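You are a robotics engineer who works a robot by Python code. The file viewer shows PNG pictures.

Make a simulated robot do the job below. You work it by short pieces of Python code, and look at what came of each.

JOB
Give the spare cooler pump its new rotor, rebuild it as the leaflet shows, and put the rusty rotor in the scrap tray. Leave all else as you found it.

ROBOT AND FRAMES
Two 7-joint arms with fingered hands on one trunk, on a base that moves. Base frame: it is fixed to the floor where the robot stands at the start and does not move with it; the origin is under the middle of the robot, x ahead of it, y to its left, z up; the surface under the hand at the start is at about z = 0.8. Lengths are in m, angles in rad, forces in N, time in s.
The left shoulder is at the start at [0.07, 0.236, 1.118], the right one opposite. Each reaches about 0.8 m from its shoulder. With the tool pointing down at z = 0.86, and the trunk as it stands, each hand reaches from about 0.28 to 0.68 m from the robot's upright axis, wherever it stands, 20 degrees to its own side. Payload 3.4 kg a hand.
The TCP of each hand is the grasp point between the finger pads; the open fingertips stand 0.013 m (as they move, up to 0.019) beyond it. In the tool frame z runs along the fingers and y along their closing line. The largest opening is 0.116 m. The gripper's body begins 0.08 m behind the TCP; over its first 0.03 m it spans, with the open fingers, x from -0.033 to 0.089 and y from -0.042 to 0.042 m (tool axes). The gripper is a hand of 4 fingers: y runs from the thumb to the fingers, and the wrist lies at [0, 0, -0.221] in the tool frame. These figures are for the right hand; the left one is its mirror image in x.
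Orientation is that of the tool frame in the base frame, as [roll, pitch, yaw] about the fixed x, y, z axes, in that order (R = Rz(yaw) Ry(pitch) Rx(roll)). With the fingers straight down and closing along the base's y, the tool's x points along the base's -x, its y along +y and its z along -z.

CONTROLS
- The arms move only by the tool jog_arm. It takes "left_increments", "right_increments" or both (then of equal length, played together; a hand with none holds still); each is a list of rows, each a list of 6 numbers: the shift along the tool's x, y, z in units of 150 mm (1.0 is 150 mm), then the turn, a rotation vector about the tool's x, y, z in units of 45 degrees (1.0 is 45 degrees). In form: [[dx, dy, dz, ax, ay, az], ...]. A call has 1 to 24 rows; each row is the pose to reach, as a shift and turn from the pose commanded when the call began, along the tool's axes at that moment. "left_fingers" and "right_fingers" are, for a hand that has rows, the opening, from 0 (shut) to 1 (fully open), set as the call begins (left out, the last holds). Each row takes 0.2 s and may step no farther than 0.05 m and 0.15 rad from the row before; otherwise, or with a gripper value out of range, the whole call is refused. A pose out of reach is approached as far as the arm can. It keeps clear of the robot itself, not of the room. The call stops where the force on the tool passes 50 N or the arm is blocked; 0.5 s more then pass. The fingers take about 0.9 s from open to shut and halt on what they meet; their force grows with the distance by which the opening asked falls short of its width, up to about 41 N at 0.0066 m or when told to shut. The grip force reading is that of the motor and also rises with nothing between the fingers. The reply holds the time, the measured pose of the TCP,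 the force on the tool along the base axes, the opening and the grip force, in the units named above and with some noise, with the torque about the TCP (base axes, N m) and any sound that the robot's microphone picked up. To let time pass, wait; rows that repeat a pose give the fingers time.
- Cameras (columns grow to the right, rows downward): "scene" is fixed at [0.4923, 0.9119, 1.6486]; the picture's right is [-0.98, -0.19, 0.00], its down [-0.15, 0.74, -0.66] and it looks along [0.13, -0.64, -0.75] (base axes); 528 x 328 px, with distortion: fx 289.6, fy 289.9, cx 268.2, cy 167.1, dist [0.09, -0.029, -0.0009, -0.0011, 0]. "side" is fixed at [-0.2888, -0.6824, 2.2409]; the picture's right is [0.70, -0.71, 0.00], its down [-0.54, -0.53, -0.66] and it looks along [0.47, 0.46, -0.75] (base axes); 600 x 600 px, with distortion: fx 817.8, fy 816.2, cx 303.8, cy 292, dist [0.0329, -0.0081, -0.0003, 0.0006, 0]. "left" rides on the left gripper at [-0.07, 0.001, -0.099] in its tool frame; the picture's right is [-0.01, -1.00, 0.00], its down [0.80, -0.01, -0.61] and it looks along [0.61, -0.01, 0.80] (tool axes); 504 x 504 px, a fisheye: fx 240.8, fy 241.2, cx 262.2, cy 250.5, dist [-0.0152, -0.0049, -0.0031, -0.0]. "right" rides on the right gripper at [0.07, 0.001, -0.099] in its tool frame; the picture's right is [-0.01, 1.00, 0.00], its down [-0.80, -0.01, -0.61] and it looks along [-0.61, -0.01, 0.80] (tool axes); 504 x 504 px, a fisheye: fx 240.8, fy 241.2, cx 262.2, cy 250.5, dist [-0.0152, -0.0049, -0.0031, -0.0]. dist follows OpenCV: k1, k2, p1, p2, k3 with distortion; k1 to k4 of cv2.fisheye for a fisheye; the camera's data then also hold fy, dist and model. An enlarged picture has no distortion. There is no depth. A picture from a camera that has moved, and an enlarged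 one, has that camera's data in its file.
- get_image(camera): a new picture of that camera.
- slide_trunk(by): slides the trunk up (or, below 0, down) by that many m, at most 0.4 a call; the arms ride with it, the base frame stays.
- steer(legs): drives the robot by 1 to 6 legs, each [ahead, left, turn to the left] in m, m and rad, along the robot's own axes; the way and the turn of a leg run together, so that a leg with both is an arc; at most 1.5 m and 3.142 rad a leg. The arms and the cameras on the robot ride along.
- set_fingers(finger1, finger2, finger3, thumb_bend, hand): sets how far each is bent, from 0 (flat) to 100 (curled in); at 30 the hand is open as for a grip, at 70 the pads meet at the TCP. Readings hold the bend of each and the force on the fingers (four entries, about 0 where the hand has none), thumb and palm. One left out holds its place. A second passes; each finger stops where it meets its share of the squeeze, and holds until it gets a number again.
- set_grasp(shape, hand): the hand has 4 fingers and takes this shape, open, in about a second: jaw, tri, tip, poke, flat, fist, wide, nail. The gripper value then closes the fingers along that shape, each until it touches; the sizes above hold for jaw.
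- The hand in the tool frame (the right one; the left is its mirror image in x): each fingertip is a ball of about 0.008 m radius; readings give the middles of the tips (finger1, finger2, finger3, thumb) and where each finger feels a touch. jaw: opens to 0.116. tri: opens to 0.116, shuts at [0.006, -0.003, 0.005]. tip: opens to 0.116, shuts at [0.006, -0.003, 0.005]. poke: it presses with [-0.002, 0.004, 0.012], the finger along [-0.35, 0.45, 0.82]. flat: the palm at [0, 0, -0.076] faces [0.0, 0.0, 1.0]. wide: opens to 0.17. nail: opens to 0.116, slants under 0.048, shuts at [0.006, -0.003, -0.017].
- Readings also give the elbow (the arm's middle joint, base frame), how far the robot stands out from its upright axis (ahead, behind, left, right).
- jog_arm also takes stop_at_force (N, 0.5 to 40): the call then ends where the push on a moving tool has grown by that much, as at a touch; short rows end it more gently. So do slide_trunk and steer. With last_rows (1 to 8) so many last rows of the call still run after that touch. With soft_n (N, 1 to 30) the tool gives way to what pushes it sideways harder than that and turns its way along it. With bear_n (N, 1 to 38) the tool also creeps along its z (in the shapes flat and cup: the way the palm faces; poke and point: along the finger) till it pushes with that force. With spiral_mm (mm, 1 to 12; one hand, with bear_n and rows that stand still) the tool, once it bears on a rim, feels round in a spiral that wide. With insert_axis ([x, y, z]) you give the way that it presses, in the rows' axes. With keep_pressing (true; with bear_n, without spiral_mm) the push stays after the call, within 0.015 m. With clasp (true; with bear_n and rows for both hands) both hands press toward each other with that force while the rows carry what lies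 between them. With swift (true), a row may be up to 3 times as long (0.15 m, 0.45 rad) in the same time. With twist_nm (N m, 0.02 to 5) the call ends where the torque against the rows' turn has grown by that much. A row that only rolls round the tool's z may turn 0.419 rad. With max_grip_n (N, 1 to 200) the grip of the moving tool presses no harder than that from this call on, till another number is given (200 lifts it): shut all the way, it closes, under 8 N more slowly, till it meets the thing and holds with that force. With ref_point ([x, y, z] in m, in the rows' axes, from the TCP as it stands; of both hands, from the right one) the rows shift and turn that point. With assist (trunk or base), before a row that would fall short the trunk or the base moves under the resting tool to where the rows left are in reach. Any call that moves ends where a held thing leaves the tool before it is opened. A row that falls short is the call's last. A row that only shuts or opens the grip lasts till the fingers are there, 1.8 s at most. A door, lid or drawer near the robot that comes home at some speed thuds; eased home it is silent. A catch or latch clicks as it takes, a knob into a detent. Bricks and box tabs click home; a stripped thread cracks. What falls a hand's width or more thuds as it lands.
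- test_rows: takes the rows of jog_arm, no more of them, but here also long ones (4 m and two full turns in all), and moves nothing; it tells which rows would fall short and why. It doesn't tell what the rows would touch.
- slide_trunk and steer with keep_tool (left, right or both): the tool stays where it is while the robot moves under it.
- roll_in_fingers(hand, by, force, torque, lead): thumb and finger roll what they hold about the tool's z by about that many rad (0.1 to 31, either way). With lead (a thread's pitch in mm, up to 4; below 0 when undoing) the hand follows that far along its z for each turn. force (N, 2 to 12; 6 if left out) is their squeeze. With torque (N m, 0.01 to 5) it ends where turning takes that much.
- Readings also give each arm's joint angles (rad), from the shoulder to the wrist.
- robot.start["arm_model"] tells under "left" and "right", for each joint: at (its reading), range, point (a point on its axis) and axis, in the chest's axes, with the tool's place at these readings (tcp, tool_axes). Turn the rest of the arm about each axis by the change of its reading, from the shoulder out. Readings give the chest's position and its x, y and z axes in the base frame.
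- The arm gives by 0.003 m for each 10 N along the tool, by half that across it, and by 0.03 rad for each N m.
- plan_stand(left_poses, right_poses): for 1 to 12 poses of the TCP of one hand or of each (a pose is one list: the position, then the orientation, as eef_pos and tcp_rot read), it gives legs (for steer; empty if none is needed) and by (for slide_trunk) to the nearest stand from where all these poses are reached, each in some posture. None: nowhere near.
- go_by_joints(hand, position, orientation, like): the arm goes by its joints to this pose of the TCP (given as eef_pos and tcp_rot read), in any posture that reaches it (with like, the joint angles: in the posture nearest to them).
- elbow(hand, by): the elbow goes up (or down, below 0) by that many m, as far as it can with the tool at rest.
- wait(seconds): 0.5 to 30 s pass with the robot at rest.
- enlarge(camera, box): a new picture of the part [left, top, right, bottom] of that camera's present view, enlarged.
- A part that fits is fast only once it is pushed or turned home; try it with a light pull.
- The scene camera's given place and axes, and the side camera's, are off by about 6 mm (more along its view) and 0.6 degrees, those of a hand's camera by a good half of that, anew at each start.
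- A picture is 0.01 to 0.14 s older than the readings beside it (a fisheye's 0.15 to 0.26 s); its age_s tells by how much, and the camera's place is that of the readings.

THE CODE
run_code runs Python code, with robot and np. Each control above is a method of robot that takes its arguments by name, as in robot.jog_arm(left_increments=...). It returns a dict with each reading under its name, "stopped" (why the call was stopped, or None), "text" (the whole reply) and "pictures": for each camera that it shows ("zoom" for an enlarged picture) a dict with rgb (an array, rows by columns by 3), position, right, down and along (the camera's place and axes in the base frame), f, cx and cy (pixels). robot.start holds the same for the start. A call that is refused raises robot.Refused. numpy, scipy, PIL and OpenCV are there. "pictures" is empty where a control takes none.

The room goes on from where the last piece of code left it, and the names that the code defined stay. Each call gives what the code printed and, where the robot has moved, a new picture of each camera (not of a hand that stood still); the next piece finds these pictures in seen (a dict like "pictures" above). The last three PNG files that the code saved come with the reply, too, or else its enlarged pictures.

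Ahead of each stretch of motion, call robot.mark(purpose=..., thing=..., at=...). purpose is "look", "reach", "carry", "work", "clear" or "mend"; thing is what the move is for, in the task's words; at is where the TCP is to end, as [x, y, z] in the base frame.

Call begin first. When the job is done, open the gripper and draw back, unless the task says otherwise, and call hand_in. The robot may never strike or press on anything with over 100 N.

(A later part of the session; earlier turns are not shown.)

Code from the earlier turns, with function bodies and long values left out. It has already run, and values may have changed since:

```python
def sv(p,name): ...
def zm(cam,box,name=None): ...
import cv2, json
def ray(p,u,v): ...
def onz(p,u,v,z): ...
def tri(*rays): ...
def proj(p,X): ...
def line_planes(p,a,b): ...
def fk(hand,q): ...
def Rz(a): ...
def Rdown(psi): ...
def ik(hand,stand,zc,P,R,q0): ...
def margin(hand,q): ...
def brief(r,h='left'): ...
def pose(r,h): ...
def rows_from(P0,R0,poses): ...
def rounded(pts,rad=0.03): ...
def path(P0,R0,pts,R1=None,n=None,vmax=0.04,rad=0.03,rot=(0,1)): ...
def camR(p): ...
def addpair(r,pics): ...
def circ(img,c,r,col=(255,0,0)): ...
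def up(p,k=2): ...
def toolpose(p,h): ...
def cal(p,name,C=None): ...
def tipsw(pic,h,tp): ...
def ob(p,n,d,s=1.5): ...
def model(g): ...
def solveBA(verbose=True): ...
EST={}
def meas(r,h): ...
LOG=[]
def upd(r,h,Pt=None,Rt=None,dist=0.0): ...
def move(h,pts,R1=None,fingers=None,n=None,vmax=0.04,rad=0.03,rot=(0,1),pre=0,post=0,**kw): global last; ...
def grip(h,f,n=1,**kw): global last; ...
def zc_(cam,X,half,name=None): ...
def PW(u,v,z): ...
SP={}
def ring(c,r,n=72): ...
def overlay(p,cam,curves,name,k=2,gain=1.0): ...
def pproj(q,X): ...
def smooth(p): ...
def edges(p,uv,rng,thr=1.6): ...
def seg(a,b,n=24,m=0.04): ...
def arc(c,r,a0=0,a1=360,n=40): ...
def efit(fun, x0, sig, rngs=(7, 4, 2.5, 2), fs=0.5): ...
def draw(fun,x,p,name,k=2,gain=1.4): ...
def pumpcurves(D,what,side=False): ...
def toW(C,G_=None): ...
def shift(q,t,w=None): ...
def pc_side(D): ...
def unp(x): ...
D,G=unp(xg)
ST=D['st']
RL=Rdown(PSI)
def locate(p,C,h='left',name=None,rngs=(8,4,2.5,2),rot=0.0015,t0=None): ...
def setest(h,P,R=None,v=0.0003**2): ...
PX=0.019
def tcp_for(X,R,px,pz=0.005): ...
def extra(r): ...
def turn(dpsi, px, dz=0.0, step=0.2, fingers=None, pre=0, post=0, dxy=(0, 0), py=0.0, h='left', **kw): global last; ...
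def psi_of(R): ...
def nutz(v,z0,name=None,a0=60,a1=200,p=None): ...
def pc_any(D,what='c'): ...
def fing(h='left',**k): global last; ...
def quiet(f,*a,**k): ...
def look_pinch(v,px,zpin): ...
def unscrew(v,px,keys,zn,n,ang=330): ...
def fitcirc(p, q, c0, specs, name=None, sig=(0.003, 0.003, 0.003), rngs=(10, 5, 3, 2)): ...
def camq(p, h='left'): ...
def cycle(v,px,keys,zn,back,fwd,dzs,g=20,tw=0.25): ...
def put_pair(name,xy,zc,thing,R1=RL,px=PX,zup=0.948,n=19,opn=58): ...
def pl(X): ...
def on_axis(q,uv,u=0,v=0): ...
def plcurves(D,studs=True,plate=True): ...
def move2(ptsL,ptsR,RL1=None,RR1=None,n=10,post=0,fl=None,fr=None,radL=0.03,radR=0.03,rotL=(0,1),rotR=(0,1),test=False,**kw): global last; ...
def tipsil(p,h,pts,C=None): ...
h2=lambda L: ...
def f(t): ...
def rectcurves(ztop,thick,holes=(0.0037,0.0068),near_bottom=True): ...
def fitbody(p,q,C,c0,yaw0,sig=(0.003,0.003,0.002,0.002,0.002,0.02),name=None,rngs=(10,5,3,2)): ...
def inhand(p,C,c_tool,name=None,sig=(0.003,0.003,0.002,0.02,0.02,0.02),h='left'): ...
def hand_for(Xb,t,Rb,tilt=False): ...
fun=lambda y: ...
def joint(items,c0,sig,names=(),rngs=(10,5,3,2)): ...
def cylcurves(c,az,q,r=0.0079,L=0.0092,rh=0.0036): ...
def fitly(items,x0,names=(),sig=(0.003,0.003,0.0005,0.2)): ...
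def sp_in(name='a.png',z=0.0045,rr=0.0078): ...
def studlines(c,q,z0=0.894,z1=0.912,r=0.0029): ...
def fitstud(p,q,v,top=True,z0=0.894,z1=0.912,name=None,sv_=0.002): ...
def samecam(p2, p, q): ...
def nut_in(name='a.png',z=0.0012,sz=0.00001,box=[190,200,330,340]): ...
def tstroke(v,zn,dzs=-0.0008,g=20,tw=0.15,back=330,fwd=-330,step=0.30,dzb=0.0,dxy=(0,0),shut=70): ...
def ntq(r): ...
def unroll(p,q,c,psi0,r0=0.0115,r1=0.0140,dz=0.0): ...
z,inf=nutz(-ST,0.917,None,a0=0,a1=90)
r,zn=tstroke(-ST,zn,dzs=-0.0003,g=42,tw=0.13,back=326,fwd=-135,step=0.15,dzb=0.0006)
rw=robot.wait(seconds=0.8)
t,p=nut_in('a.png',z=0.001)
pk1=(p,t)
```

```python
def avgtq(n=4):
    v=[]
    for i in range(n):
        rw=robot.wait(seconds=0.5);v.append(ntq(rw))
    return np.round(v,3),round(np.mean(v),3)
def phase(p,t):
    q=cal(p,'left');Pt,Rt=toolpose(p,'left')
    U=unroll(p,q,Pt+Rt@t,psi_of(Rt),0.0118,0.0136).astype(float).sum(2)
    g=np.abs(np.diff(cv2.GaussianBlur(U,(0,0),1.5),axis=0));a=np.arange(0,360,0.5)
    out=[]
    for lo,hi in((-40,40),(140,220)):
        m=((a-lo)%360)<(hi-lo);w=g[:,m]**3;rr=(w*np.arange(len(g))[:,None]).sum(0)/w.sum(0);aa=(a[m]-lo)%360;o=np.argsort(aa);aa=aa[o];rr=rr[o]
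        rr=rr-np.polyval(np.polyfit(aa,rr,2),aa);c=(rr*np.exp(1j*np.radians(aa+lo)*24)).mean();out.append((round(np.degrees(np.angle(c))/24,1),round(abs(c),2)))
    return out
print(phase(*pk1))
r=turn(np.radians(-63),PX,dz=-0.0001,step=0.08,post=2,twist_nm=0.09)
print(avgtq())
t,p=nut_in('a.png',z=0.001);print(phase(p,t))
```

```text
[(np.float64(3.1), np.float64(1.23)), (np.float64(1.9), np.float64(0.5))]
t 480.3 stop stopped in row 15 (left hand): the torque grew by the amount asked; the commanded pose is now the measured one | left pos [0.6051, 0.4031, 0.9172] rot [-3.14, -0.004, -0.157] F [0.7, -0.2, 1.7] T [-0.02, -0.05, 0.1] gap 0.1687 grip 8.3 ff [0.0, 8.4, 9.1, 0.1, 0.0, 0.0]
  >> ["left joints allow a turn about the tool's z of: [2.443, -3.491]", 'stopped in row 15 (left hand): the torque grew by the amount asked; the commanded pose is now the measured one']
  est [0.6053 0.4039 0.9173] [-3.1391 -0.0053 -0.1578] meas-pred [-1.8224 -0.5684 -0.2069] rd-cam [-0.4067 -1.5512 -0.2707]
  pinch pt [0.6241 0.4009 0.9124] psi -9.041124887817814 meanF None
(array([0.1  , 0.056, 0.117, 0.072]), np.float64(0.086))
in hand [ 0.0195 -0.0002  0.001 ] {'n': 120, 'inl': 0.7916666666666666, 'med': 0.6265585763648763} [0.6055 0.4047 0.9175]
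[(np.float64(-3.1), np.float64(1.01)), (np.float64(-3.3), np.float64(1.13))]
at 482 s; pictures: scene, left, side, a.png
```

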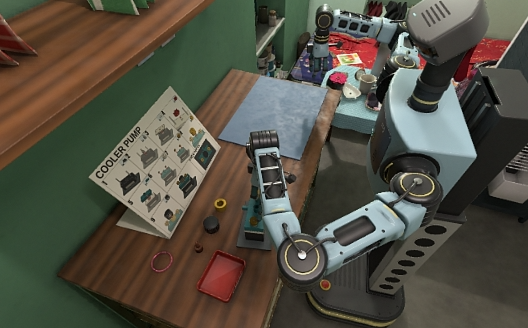

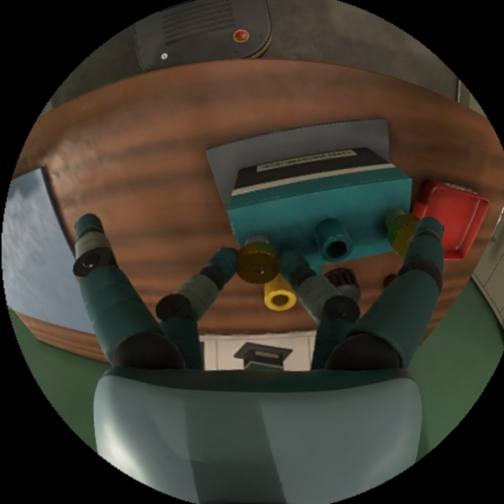

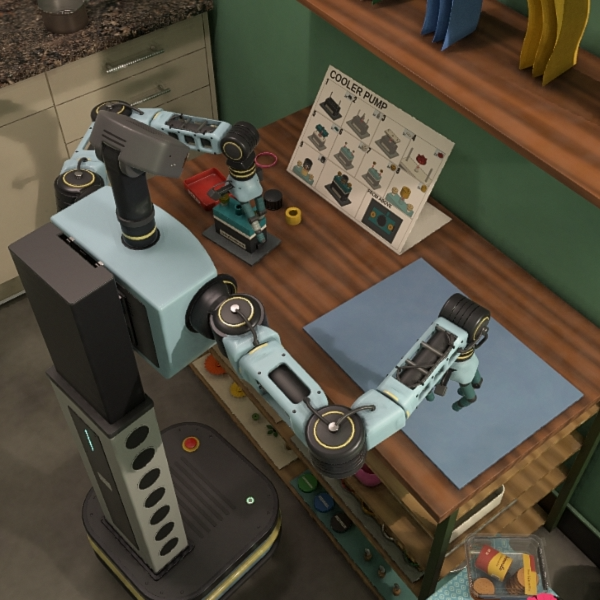

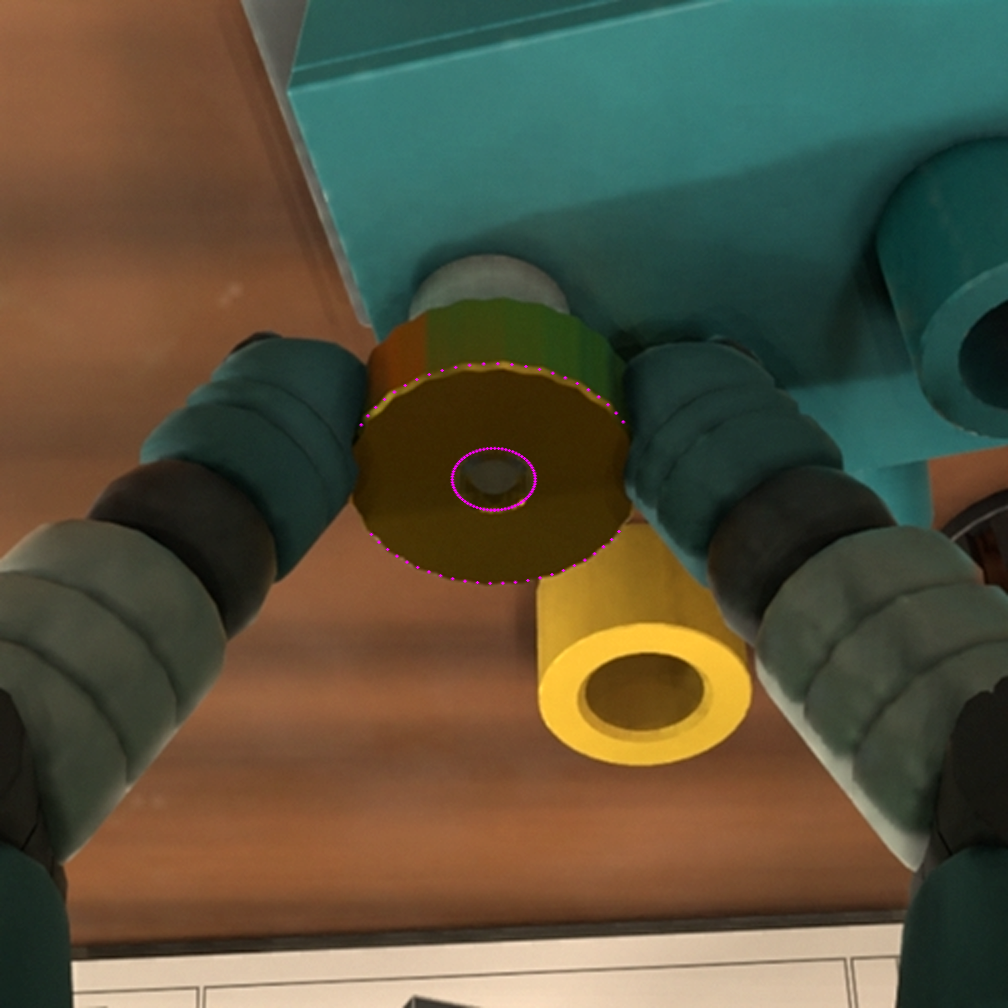

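```python
r=robot.jog_arm(left_increments=[[0]*6],max_grip_n=60)
r=fing(finger2=72,finger3=72)
print(avgtq(3));t,p=nut_in('b.png',z=0.001);print(phase(p,t));ps0=np.degrees(psi_of(EST['left']['R']))
r=turn(np.radians(-20),PX,dz=0.0,step=0.045,post=2,twist_nm=0.06)
print(avgtq(5))
t,p=nut_in('a.png',z=0.001);print(phase(p,t),'turned',np.degrees(psi_of(EST['left']['R']))-ps0)
```

```text
fing t 483.5 bend [0.0, 62.0, 63.0, 1.0] ff [0.0, 7.3, 7.9, 0.0, 0.0, 0.0] F [1.3, 1.3, 1.5] tips [[-0.0192, 0.0919, -0.0108], [0.0188, 0.0178, 0.0079], [0.0194, -0.0172, 0.0068], [-0.0182, -0.0919, -0.0119]] touch [None, [0.0172, 0.0127, 0.008], [0.0189, -0.0119, 0.0071], None] None
(array([0.051, 0.061, 0.099]), np.float64(0.07))
in hand [ 0.0203 -0.0002  0.001 ] {'n': 120, 'inl': 0.7833333333333333, 'med': 0.4645820278656699} [0.6055 0.4047 0.9169]
[(np.float64(-2.9), np.float64(0.88)), (np.float64(-3.0), np.float64(1.26))]
t 487.8 stop stopped in row 10 (left hand): the torque grew by the amount asked; the commanded pose is now the measured one | left pos [0.6094, 0.4095, 0.9162] rot [-3.141, 0.0, -0.49] F [0.9, -0.2, 0.6] T [-0.03, 0.0, 0.13] gap 0.1687 grip 8.3 ff [0.1, 8.0, 8.5, 0.0, 0.0, 0.1]
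  >> ["left joints allow a turn about the tool's z of: [2.094, -3.84]", 'stopped in row 10 (left hand): the torque grew by the amount asked; the commanded pose is now the measured one']
  est [0.6089 0.4103 0.9164] [-3.1404  0.0004 -0.4885] meas-pred [ 1.4608  0.1368 -0.9359] rd-cam [ 0.9663 -1.5    -0.4431]
  pinch pt [0.6257 0.4013 0.9114] psi -27.990503041351186 meanF None
(array([0.15 , 0.134, 0.126, 0.119, 0.106]), np.float64(0.127))
in hand [ 0.0204 -0.0004  0.001 ] {'n': 119, 'inl': 0.6722689075630253, 'med': 0.6049254684136363} [0.6083 0.411  0.9166]
[(np.float64(3.0), np.float64(1.18)), (np.float64(3.7), np.float64(1.19))] turned -18.949378153533374
at 490 s; pictures: scene, left, side, b.png, a.png
```

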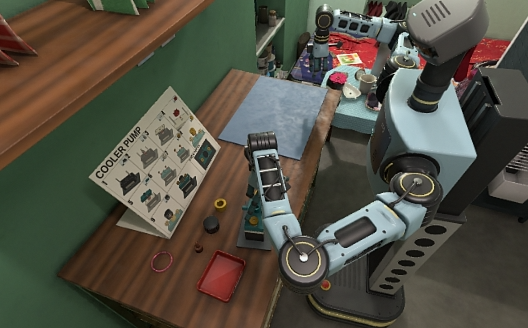

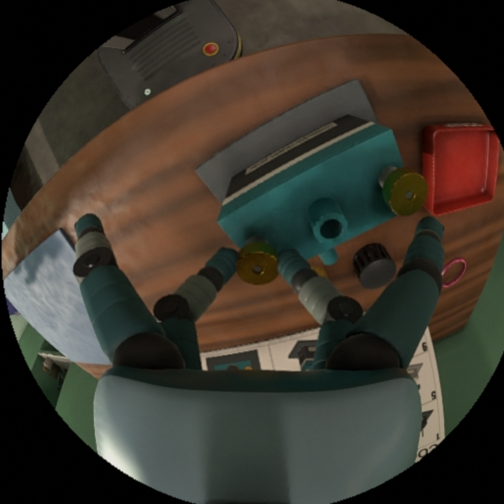

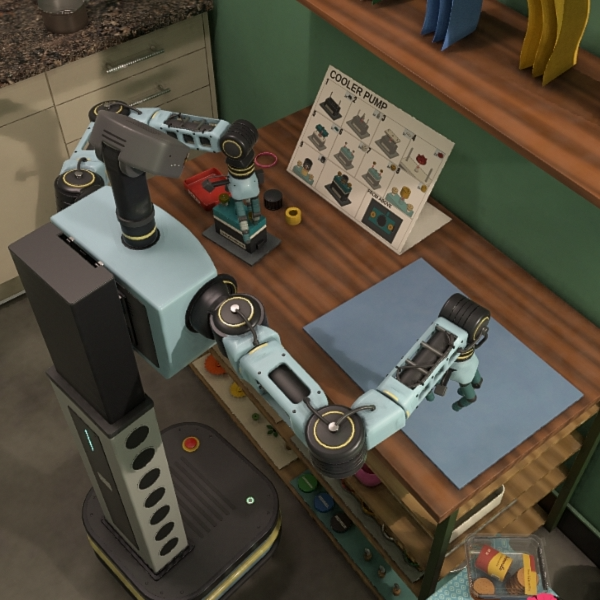

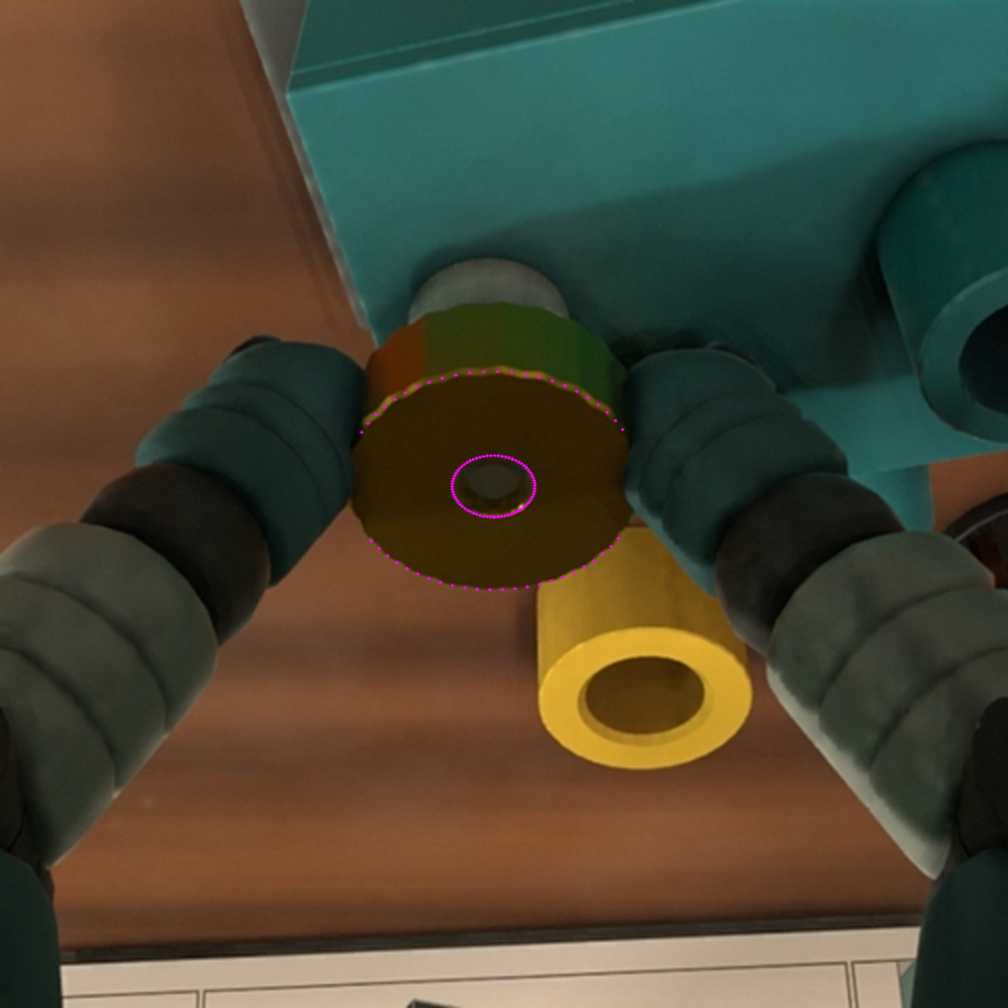

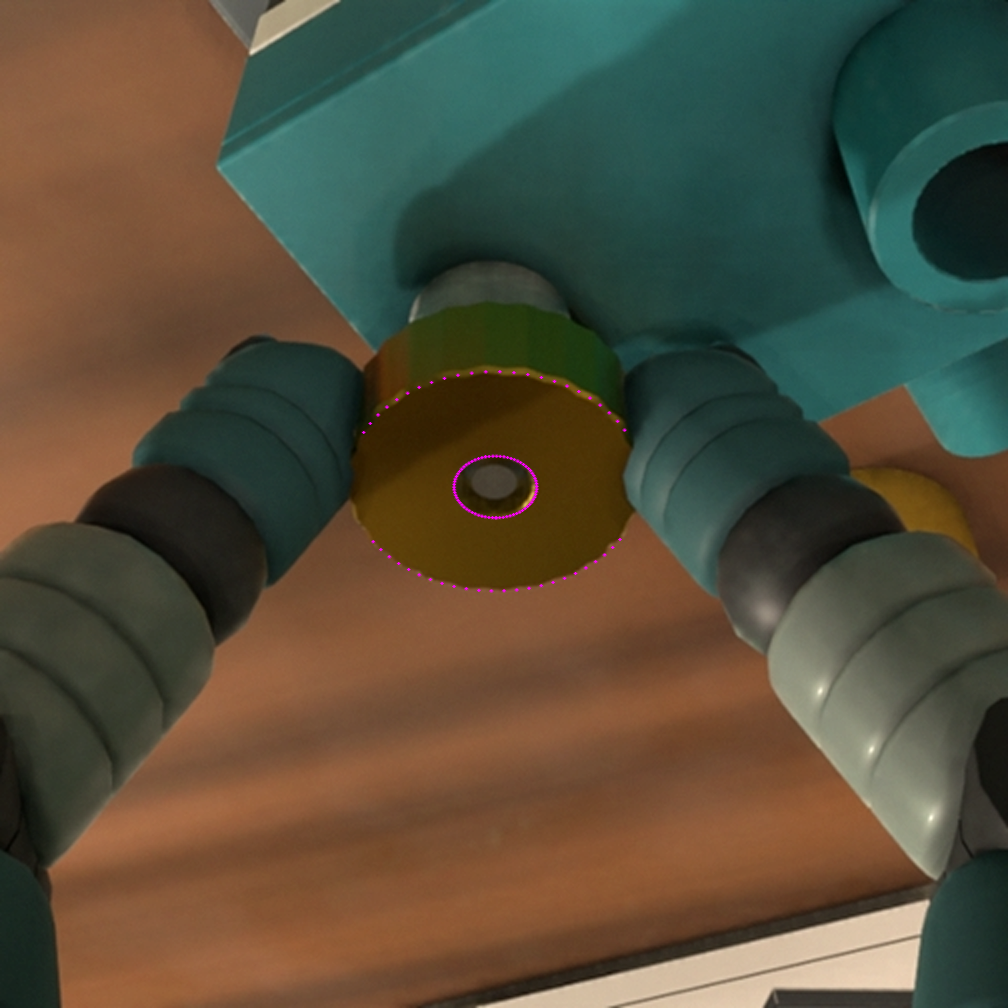

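```python
P0=EST['left']['P'].copy()
robot.mark(purpose='clear',thing='right thumb nut',at=[P0[0],P0[1],0.95])
r=fing(finger2=57,finger3=57)
r=move('left',[(P0[0],P0[1],0.938),(P0[0]+0.012,P0[1],0.953)],Rdown(np.radians(-18)),n=4,rad=0.01,rot=(0.5,1))
tg=SP['sleeve'].copy()
robot.mark(purpose='reach',thing='yellow sleeve',at=tg.tolist())
r=move('left',[(0.72,0.405,0.955),(tg[0],tg[1],0.91),(tg[0],tg[1],0.848)],RL,fingers=0.5,n=21,rad=0.04,post=3,rot=(0,0.88),max_grip_n=8)
print(r['left_bend'],r['left_fingertips'])
SL=[(0,0.0195,0,360),(0,0.0125,0,360),(-0.026,0.0195,120,240)]
p=zm('left',[170,150,350,330]);q=camq(p)
y,inf=fitcirc(p,q,[tg[0],tg[1],0.8263],SL,'a.png',sig=(0.003,0.003,0.0005));print(y,inf)
ps=zc_('side',PW(0,0,0.9),30,'b.png')
print(nutz(ST,0.9152,None,a0=0,a1=120),nutz(-ST,0.915,None,a0=0,a1=120))
```

```text
fing t 491.4 bend [0.0, 56.0, 56.0, 1.0] ff [0.1, 0.1, 0.0, 0.0, 0.0, 0.1] F [-0.6, 0.2, 0.0] tips [[-0.0192, 0.0919, -0.0108], [0.0188, 0.028, 0.005], [0.0193, -0.0297, 0.0046], [-0.0182, -0.0919, -0.0119]] touch None None
t 492.7 stop None | left pos [0.6197, 0.4083, 0.9539] rot [-3.14, 0.003, -0.316] F [0.6, 0.5, -0.5] T [-0.01, 0.02, -0.01] gap 0.1687 grip 0.1 ff [0.0, 0.0, 0.0, 0.0, 0.0, 0.0]
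  est [0.6202 0.41   0.9533] [-3.1404  0.001  -0.3151] meas-pred [-1.2082 -0.4664  0.5744] rd-cam [-0.0173 -2.9673  0.6512]
t 497.6 stop None | left pos [0.7613, 0.4035, 0.8476] rot [3.137, -0.001, 1.648] F [-0.3, -0.7, 0.4] T [0.0, 0.01, 0.01] gap 0.0573 grip 0.2 ff [0.1, 0.0, 0.0, 0.1, 0.1, 0.0]
  est [0.7606 0.4039 0.8476] [ 3.1399 -0.      1.6509] meas-pred [-0.6437 -1.4871 -0.4796] rd-cam [1.8302 0.0695 0.1592]
[50.0, 50.0, 50.0, 50.0] [[-0.0196, 0.0376, 0.005], [0.0188, 0.0367, 0.0045], [0.019, -0.0373, 0.0045], [-0.0187, -0.0369, 0.0046]]
[0.7601 0.4072 0.8245] {'n': 152, 'inl': 0.9605263157894737, 'med': 0.3577936507055149}
(array([ 0.9152, -0.0001,  0.    ]), {'n': 40, 'inl': 1.0, 'med': 0.31330381265503415}) (array([ 0.9147,  0.    , -0.    ]), {'n': 40, 'inl': 1.0, 'med': 0.31037576605524564})
at 498 s; pictures: scene, left, side, a.png, b.png
```

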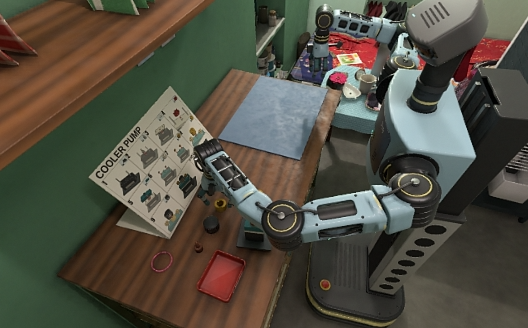

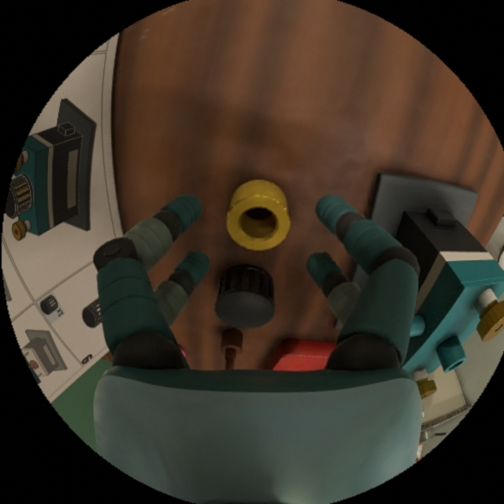

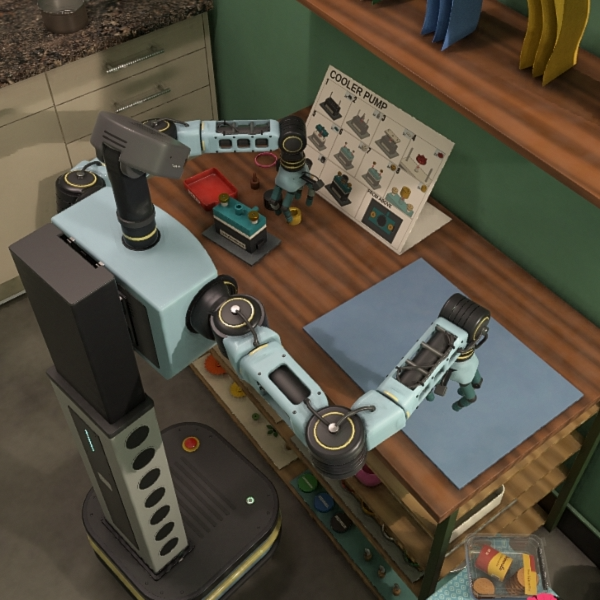

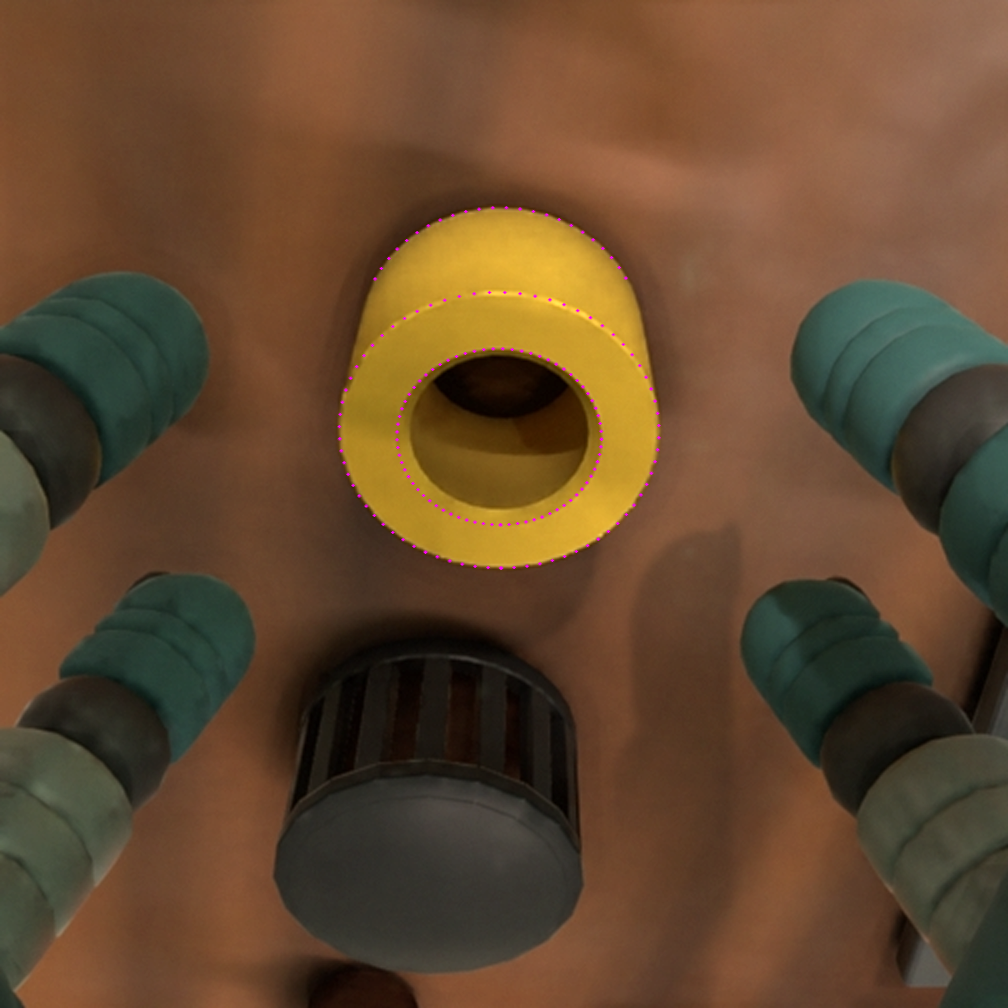

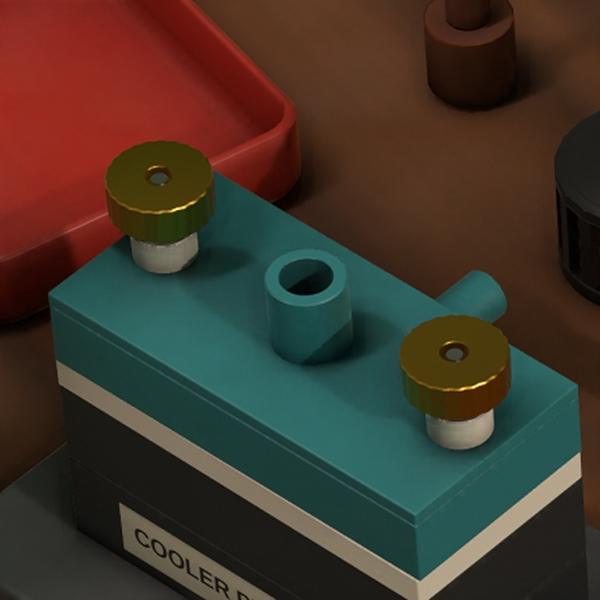

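```python
tg=np.array([0.7602,0.4062,0.8222])
r=move('left',[tg],RL,n=4)
r=grip('left',0.0,max_grip_n=8)
def sl_in(name,z=-0.0035,S_=[(0,0.0195,-35,35),(0,0.0195,145,215),(0,0.0125,0,360),(-0.0015,0.0108,-70,70)],sz=0.0007):
    p=zm('left',[180,180,340,340]);q=cal(p,'left');Pt,Rt=toolpose(p,'left')
    y2,inf=fitcirc(p,q,Pt+Rt@np.array([0,0,z]),S_,name,sig=(0.003,0.003,sz));t=Rt.T@(y2-Pt);print('in hand',t,inf,Pt);return t,p
t,p=sl_in('c.png')
tg=PW(0,0,0)-RL@np.array([t[0],t[1],0]);tg[2]=0.9115+0.0223+0.004
robot.mark(purpose='carry',thing='yellow sleeve over the inlet',at=[tg[0],tg[1],0.914])
P0=EST['left']['P'].copy()
r=move('left',[(P0[0],P0[1],0.88),(0.71,0.43,0.956),(tg[0]+0.002,tg[1],0.953),tg],RL,n=15,rad=0.04,post=3)
t,p=sl_in('c.png')
p=zm('left',[140,90,380,330])
P,R,q,x,inf=locate(p,pumpcurves(D,'cw'),name='a.png');print(P,np.degrees(psi_of(R)),inf)
print('sleeve',pl(P+R@t))
ps=zc_('side',PW(0,0,0.92),18,'b.png')
```

```text
t 498.9 stop None | left pos [0.7612, 0.4057, 0.8238] rot [3.139, -0.003, 1.658] F [0.7, -0.1, 0.1] T [0.02, -0.01, -0.02] gap 0.0573 grip 0.1 ff [0.1, 0.0, 0.1, 0.0, 0.0, 0.0]
  est [0.7602 0.4061 0.8227] [ 3.141  -0.0011  1.6554] meas-pred [ 0.0132 -0.2992  1.092 ] rd-cam [ 1.9736 -0.4017  1.0159]
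t 501.3 stop None | left pos [0.7611, 0.4055, 0.8237] rot [3.137, -0.003, 1.658] F [0.1, 0.0, 0.4] T [-0.01, 0.01, 0.02] gap 0.0188 grip 8.1 ff [6.5, 6.9, 6.4, 0.0, 6.3, 0.1]
  tips [[-0.019, 0.0167, 0.0041], [0.0193, 0.0173, 0.0035], [0.0185, -0.0173, 0.0037], [-0.0192, -0.0149, 0.0041]]
  est [0.7602 0.4059 0.8229] [ 3.1404 -0.0016  1.6559] meas-pred [-0.0764 -0.3738  0.4797] rd-cam [ 1.9397 -0.3542  0.9521]
in hand [ 0.0015  0.0002 -0.004 ] {'n': 106, 'inl': 0.7641509433962265, 'med': 0.3662119694474445} [0.7592 0.4059 0.8227]
t 505.5 stop None | left pos [0.6214, 0.4481, 0.9367] rot [3.14, -0.002, 1.658] F [0.4, -0.4, 0.4] T [-0.02, -0.01, 0.0] gap 0.0179 grip 8.4 ff [7.4, 8.0, 7.4, 0.0, 7.3, 0.0]
  est [0.622  0.4478 0.9373] [ 3.1414 -0.0003  1.6553] meas-pred [ 0.5826  1.4519 -0.7333] rd-cam [-1.4551 -0.2505 -0.7335]
in hand [ 0.0014  0.0002 -0.0038] {'n': 119, 'inl': 0.773109243697479, 'med': 0.40800113680063166} [0.6229 0.4484 0.9374]
[0.6227 0.4484 0.9374] 94.81604913279816 {'n': 124, 'inl': 0.6854838709677419, 'med': 0.6858922725256489}
sleeve [0.0013 0.0015 0.9411]
at 506 s; pictures: scene, left, side, c.png, a.png, b.png
```

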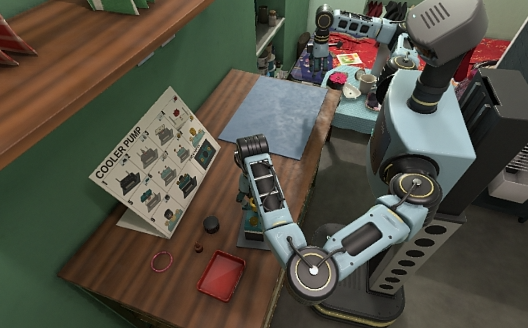

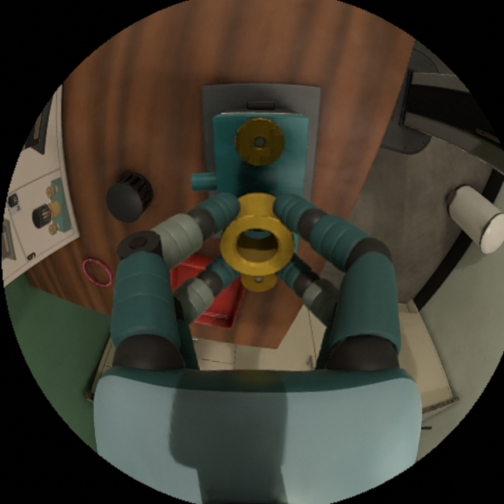

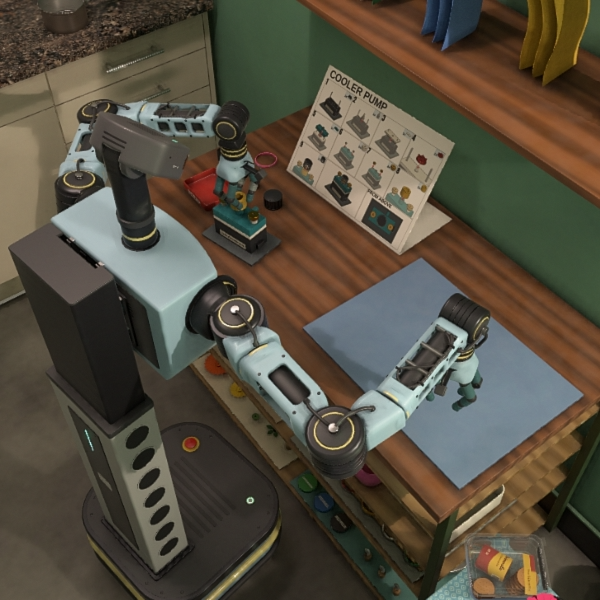

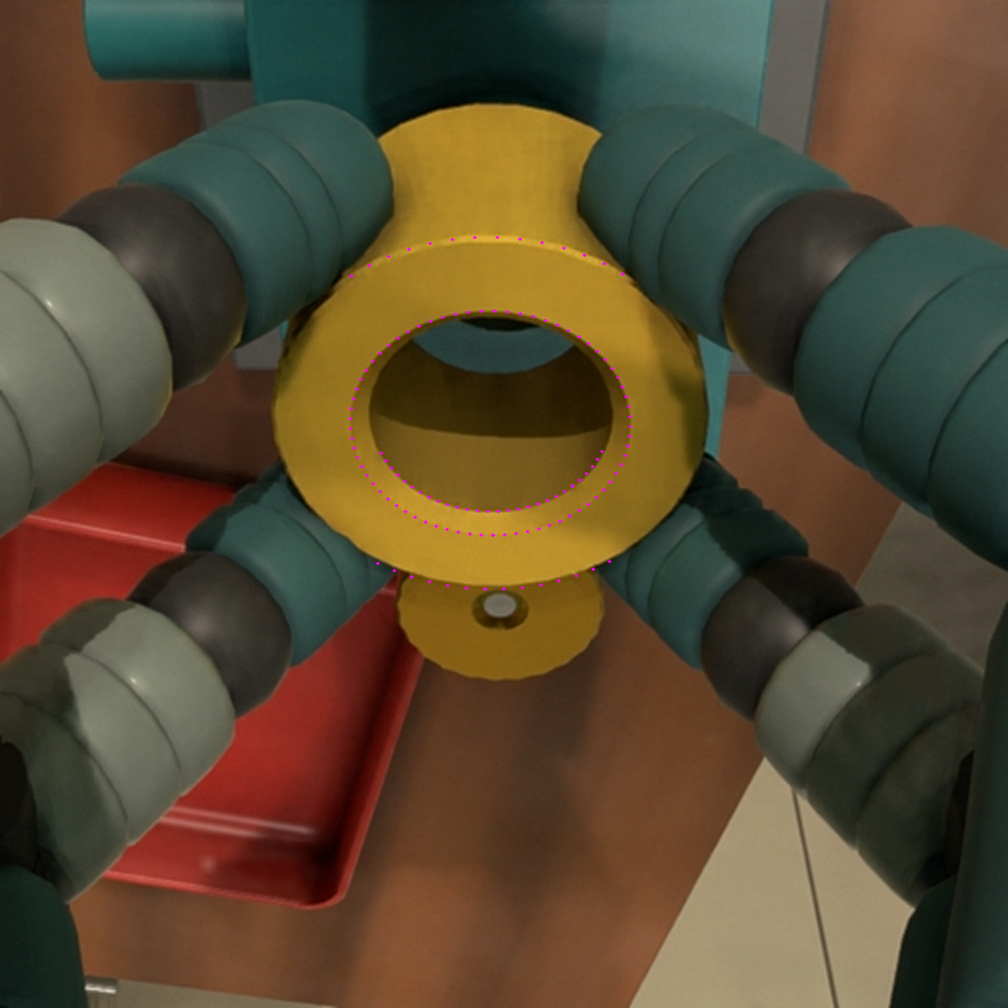

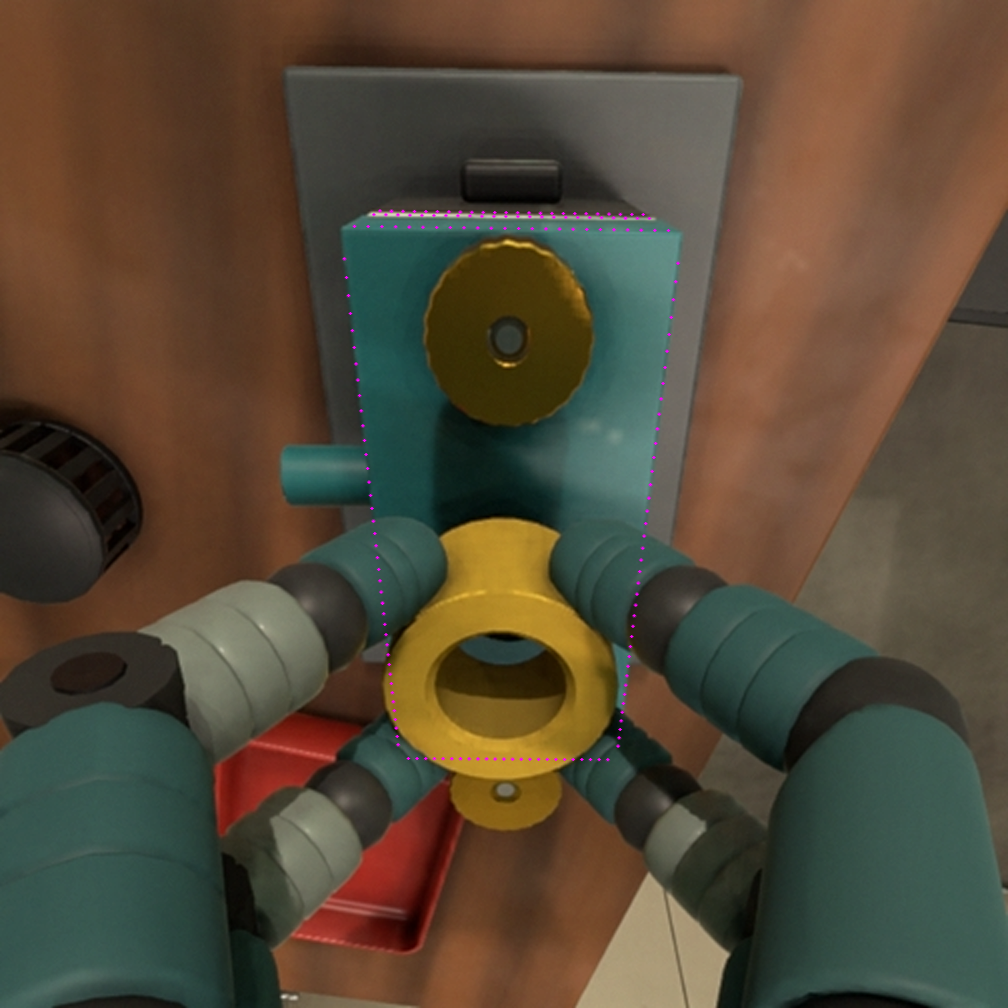

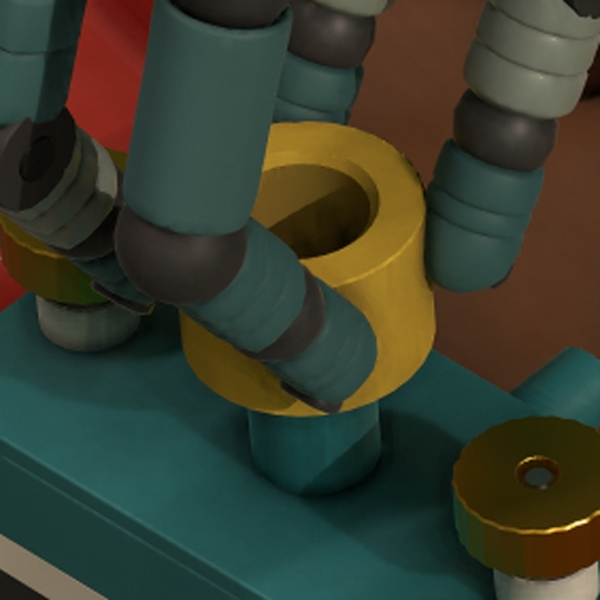

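```python
qs=cal(ps,'side')
ys,inf=fitcirc(ps,qs,PW(0,0,0.9412),[(0,0.0195,-170,10),(-0.026,0.0195,90,270)],None,sig=(0.003,0.003,1e-5));print('sleeve side',pl(ys),inf)
yi,inf=fitcirc(ps,qs,PW(0,0,0.8916),[(0,0.0095,90,270),],None,sig=(0.003,0.003,1e-5));print('inlet side',pl(yi),inf)
e=0.5*(pl(P+R@t)+pl(ys)-pl(yi))[:2];print(e)
setest('left',P)
P0=EST['left']['P'].copy()
tg=P0+Rz(G['yaw'])@np.r_[np.clip(-e+[0.0007,0.0004],-0.0015,0.0015),0]
robot.mark(purpose='carry',thing='yellow sleeve over the inlet',at=[tg[0],tg[1],0.914])
r=move('left',[np.r_[tg[:2],P0[2]-0.0015],np.r_[tg[:2],0.9110]],n=10,rad=0.001,stop_at_force=3.0)
t,p=sl_in('c.png')
ps=zc_('side',PW(0,0,0.91),18,'b.png')
```

```text
sleeve side [0.0011 0.0007 0.9412] {'n': 55, 'inl': 0.8545454545454545, 'med': 0.4220317272462875}
inlet side [-0.0008 -0.0004  0.8916] {'n': 28, 'inl': 0.7857142857142857, 'med': 0.5266713271979414}
[0.0016 0.0013]
t 508.2 stop None | left pos [0.6216, 0.4464, 0.9132] rot [-3.141, 0.008, 1.657] F [-0.1, 0.3, 2.4] T [0.0, 0.02, -0.02] gap 0.0146 grip 8.4 ff [6.5, 5.6, 5.4, 0.0, 4.6, 0.1]
  est [0.6218 0.4471 0.9118] [3.1415 0.0025 1.6555] meas-pred [-0.2541 -1.0953  2.4332] rd-cam [-0.0124  0.0572 -0.4663]
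in hand [ 0.0077 -0.      0.0067] {'n': 81, 'inl': 0.5679012345679012, 'med': 0.8292035419466186} [0.6216 0.4463 0.9137]
at 508 s; pictures: scene, left, side, c.png, b.png
```

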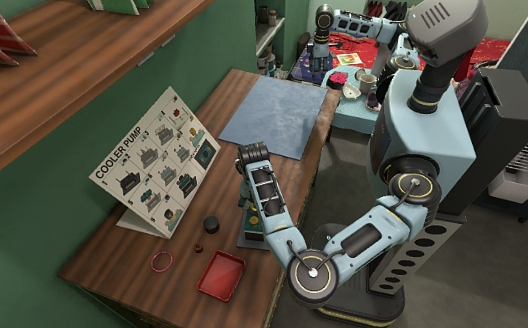

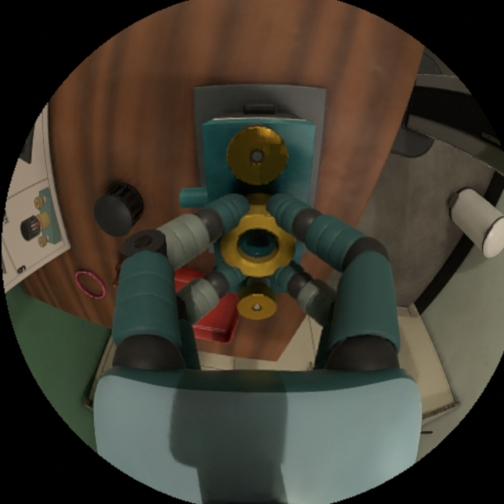

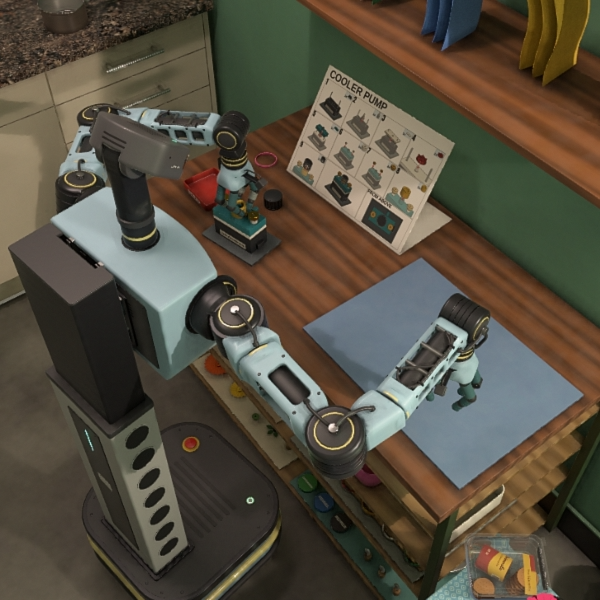

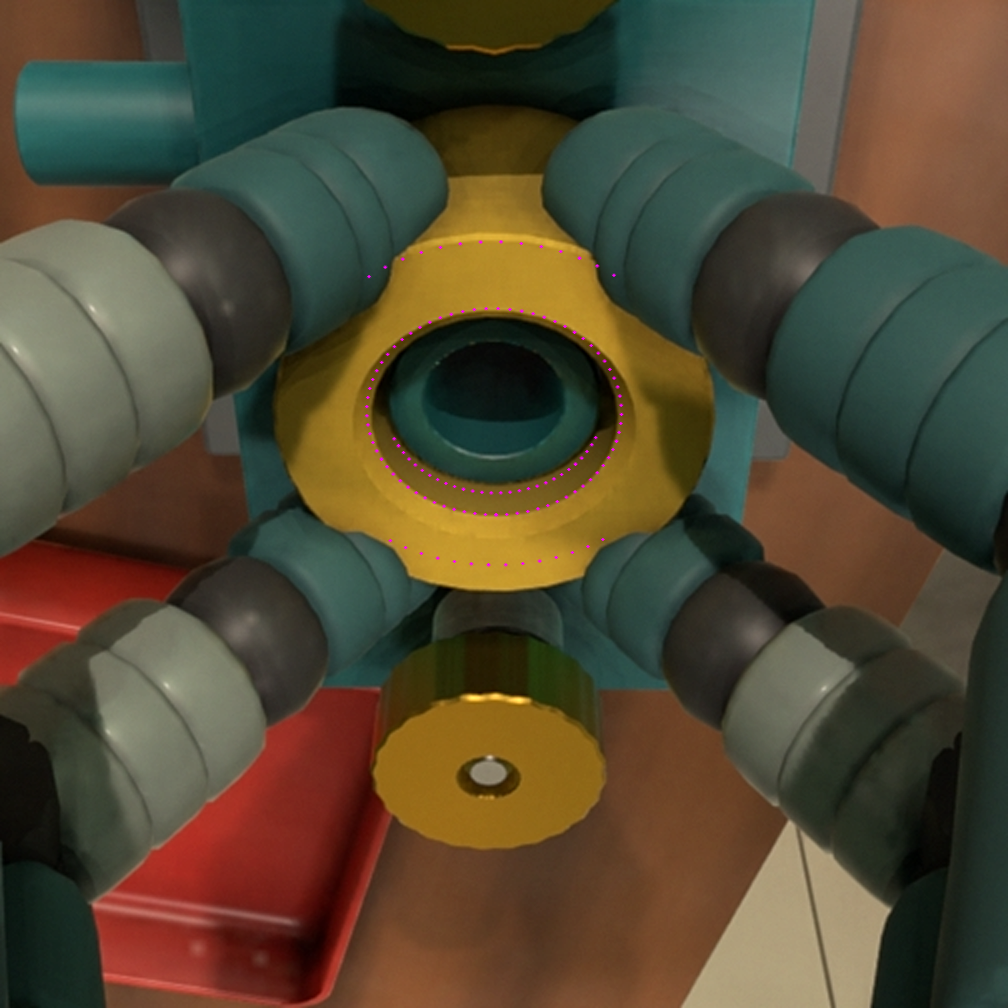

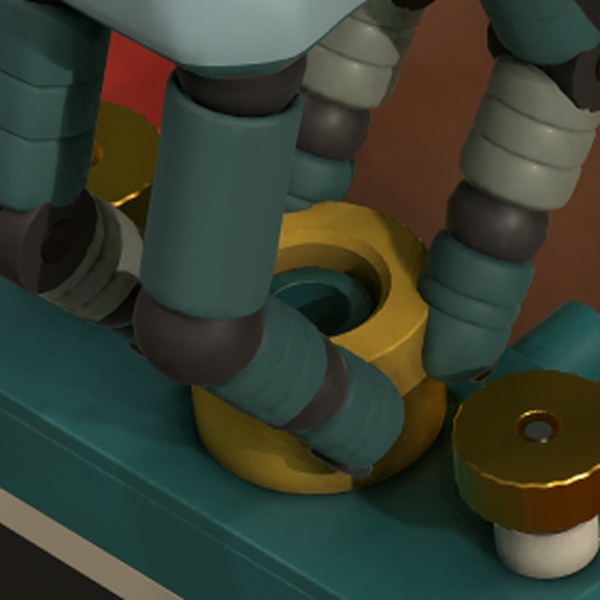

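```python
setest('left',[0.6216,0.4466,0.9133])
P0=EST['left']['P'].copy()
tg=SP['strainer'].copy()
robot.mark(purpose='reach',thing='black strainer',at=tg.tolist())
r=move('left',[(P0[0],P0[1],0.955),(0.73,0.477,0.95),(tg[0],tg[1],0.90),(tg[0],tg[1],0.855)],RL,fingers=0.58,pre=2,n=15,rad=0.02,post=3,max_grip_n=10)
print(r['left_bend'],r['left_fingertips'])
SR=[(0,0.024,0,360),(-0.033,0.024,120,240)]
p=zm('left',[170,150,350,330]);q=camq(p)
y,inf=fitcirc(p,q,[tg[0],tg[1],0.8333],SR,'a.png',sig=(0.003,0.003,0.0005));print(y,inf)
ps=zc_('side',PW(0,0,0.9),22,'b.png');qs=cal(ps,'side')
ys,inf=fitcirc(ps,qs,PW(0,0,0.9176),[(0,0.0195,0,360),(-0.026,0.0195,110,250)],'b.png',sig=(0.002,0.002,0.002));print('sleeve side',pl(ys),inf)
print([ (r['time'],r['left_eef_pos'],r['left_finger_gap'],r['left_ft_force'],r['left_finger forces'][:5],r['left_bend']) for h,r in LOG if h=='left' and r['time']<25])
```

```text
t 512.9 stop None | left pos [0.7657, 0.4847, 0.8532] rot [-3.141, 0.008, 1.657] F [0.5, -0.6, -0.1] T [0.03, 0.01, 0.02] gap 0.0661 grip 0.1 ff [0.0, 0.1, 0.0, 0.0, 0.1, 0.1]
  est [0.7649 0.485  0.8536] [-3.141   0.0033  1.6551] meas-pred [ 0.3146 -0.2155 -2.0543] rd-cam [ 1.438  -0.5531  0.5085]
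[47.0, 47.0, 47.0, 48.0] [[-0.0197, 0.0425, 0.0044], [0.0193, 0.0422, 0.0049], [0.0185, -0.0421, 0.0043], [-0.0189, -0.0414, 0.0039]]
[0.7662 0.4848 0.8325] {'n': 93, 'inl': 0.8172043010752689, 'med': 0.49642005782648224}
sleeve side [ 0.0003 -0.0002  0.9154] {'n': 84, 'inl': 0.9285714285714286, 'med': 0.23700011561094753}
[(9.2, [0.62, 0.4469, 0.9192], 0.0704, [-0.1, 1.4, 0.2], [0.0, 0.0, 0.1, 0.0, 0.1], [46.0, 46.0, 46.0, 46.0]), (11.5, [0.6205, 0.4468, 0.9187], 0.0309, [3.0, 0.1, 0.0], [7.9, 8.0, 6.8, 0.0, 7.4], [59.0, 59.0, 60.0, 60.0]), (13.9, [0.6215, 0.4472, 0.9611], 0.0312, [0.2, 0.2, -1.4], [7.3, 7.7, 7.2, 0.0, 7.6], [59.0, 59.0, 60.0, 60.0]), (16.4, [0.7654, 0.4862, 0.836], 0.0303, [0.1, 0.1, 0.1], [7.5, 7.6, 7.3, 0.0, 7.9], [59.0, 59.0, 60.0, 60.0]), (18.2, [0.7653, 0.4852, 0.8268], 0.0296, [-0.6, -0.1, 1.4], [8.9, 8.4, 8.6, 0.1, 8.6], [59.0, 59.0, 60.0, 60.0]), (22.4, [0.6232, 0.4464, 0.9144], 0.0584, [0.1, 0.4, 0.8], [0.0, 0.0, 0.0, 0.1, 0.0], [50.0, 50.0, 50.0, 50.0]), (24.4, [0.6234, 0.4465, 0.9143], 0.0176, [0.6, 0.8, -0.8], [6.1, 8.5, 6.5, 0.1, 7.6], [66.0, 64.0, 63.0, 64.0])]
at 513 s; pictures: scene, left, side, a.png, b.png
```

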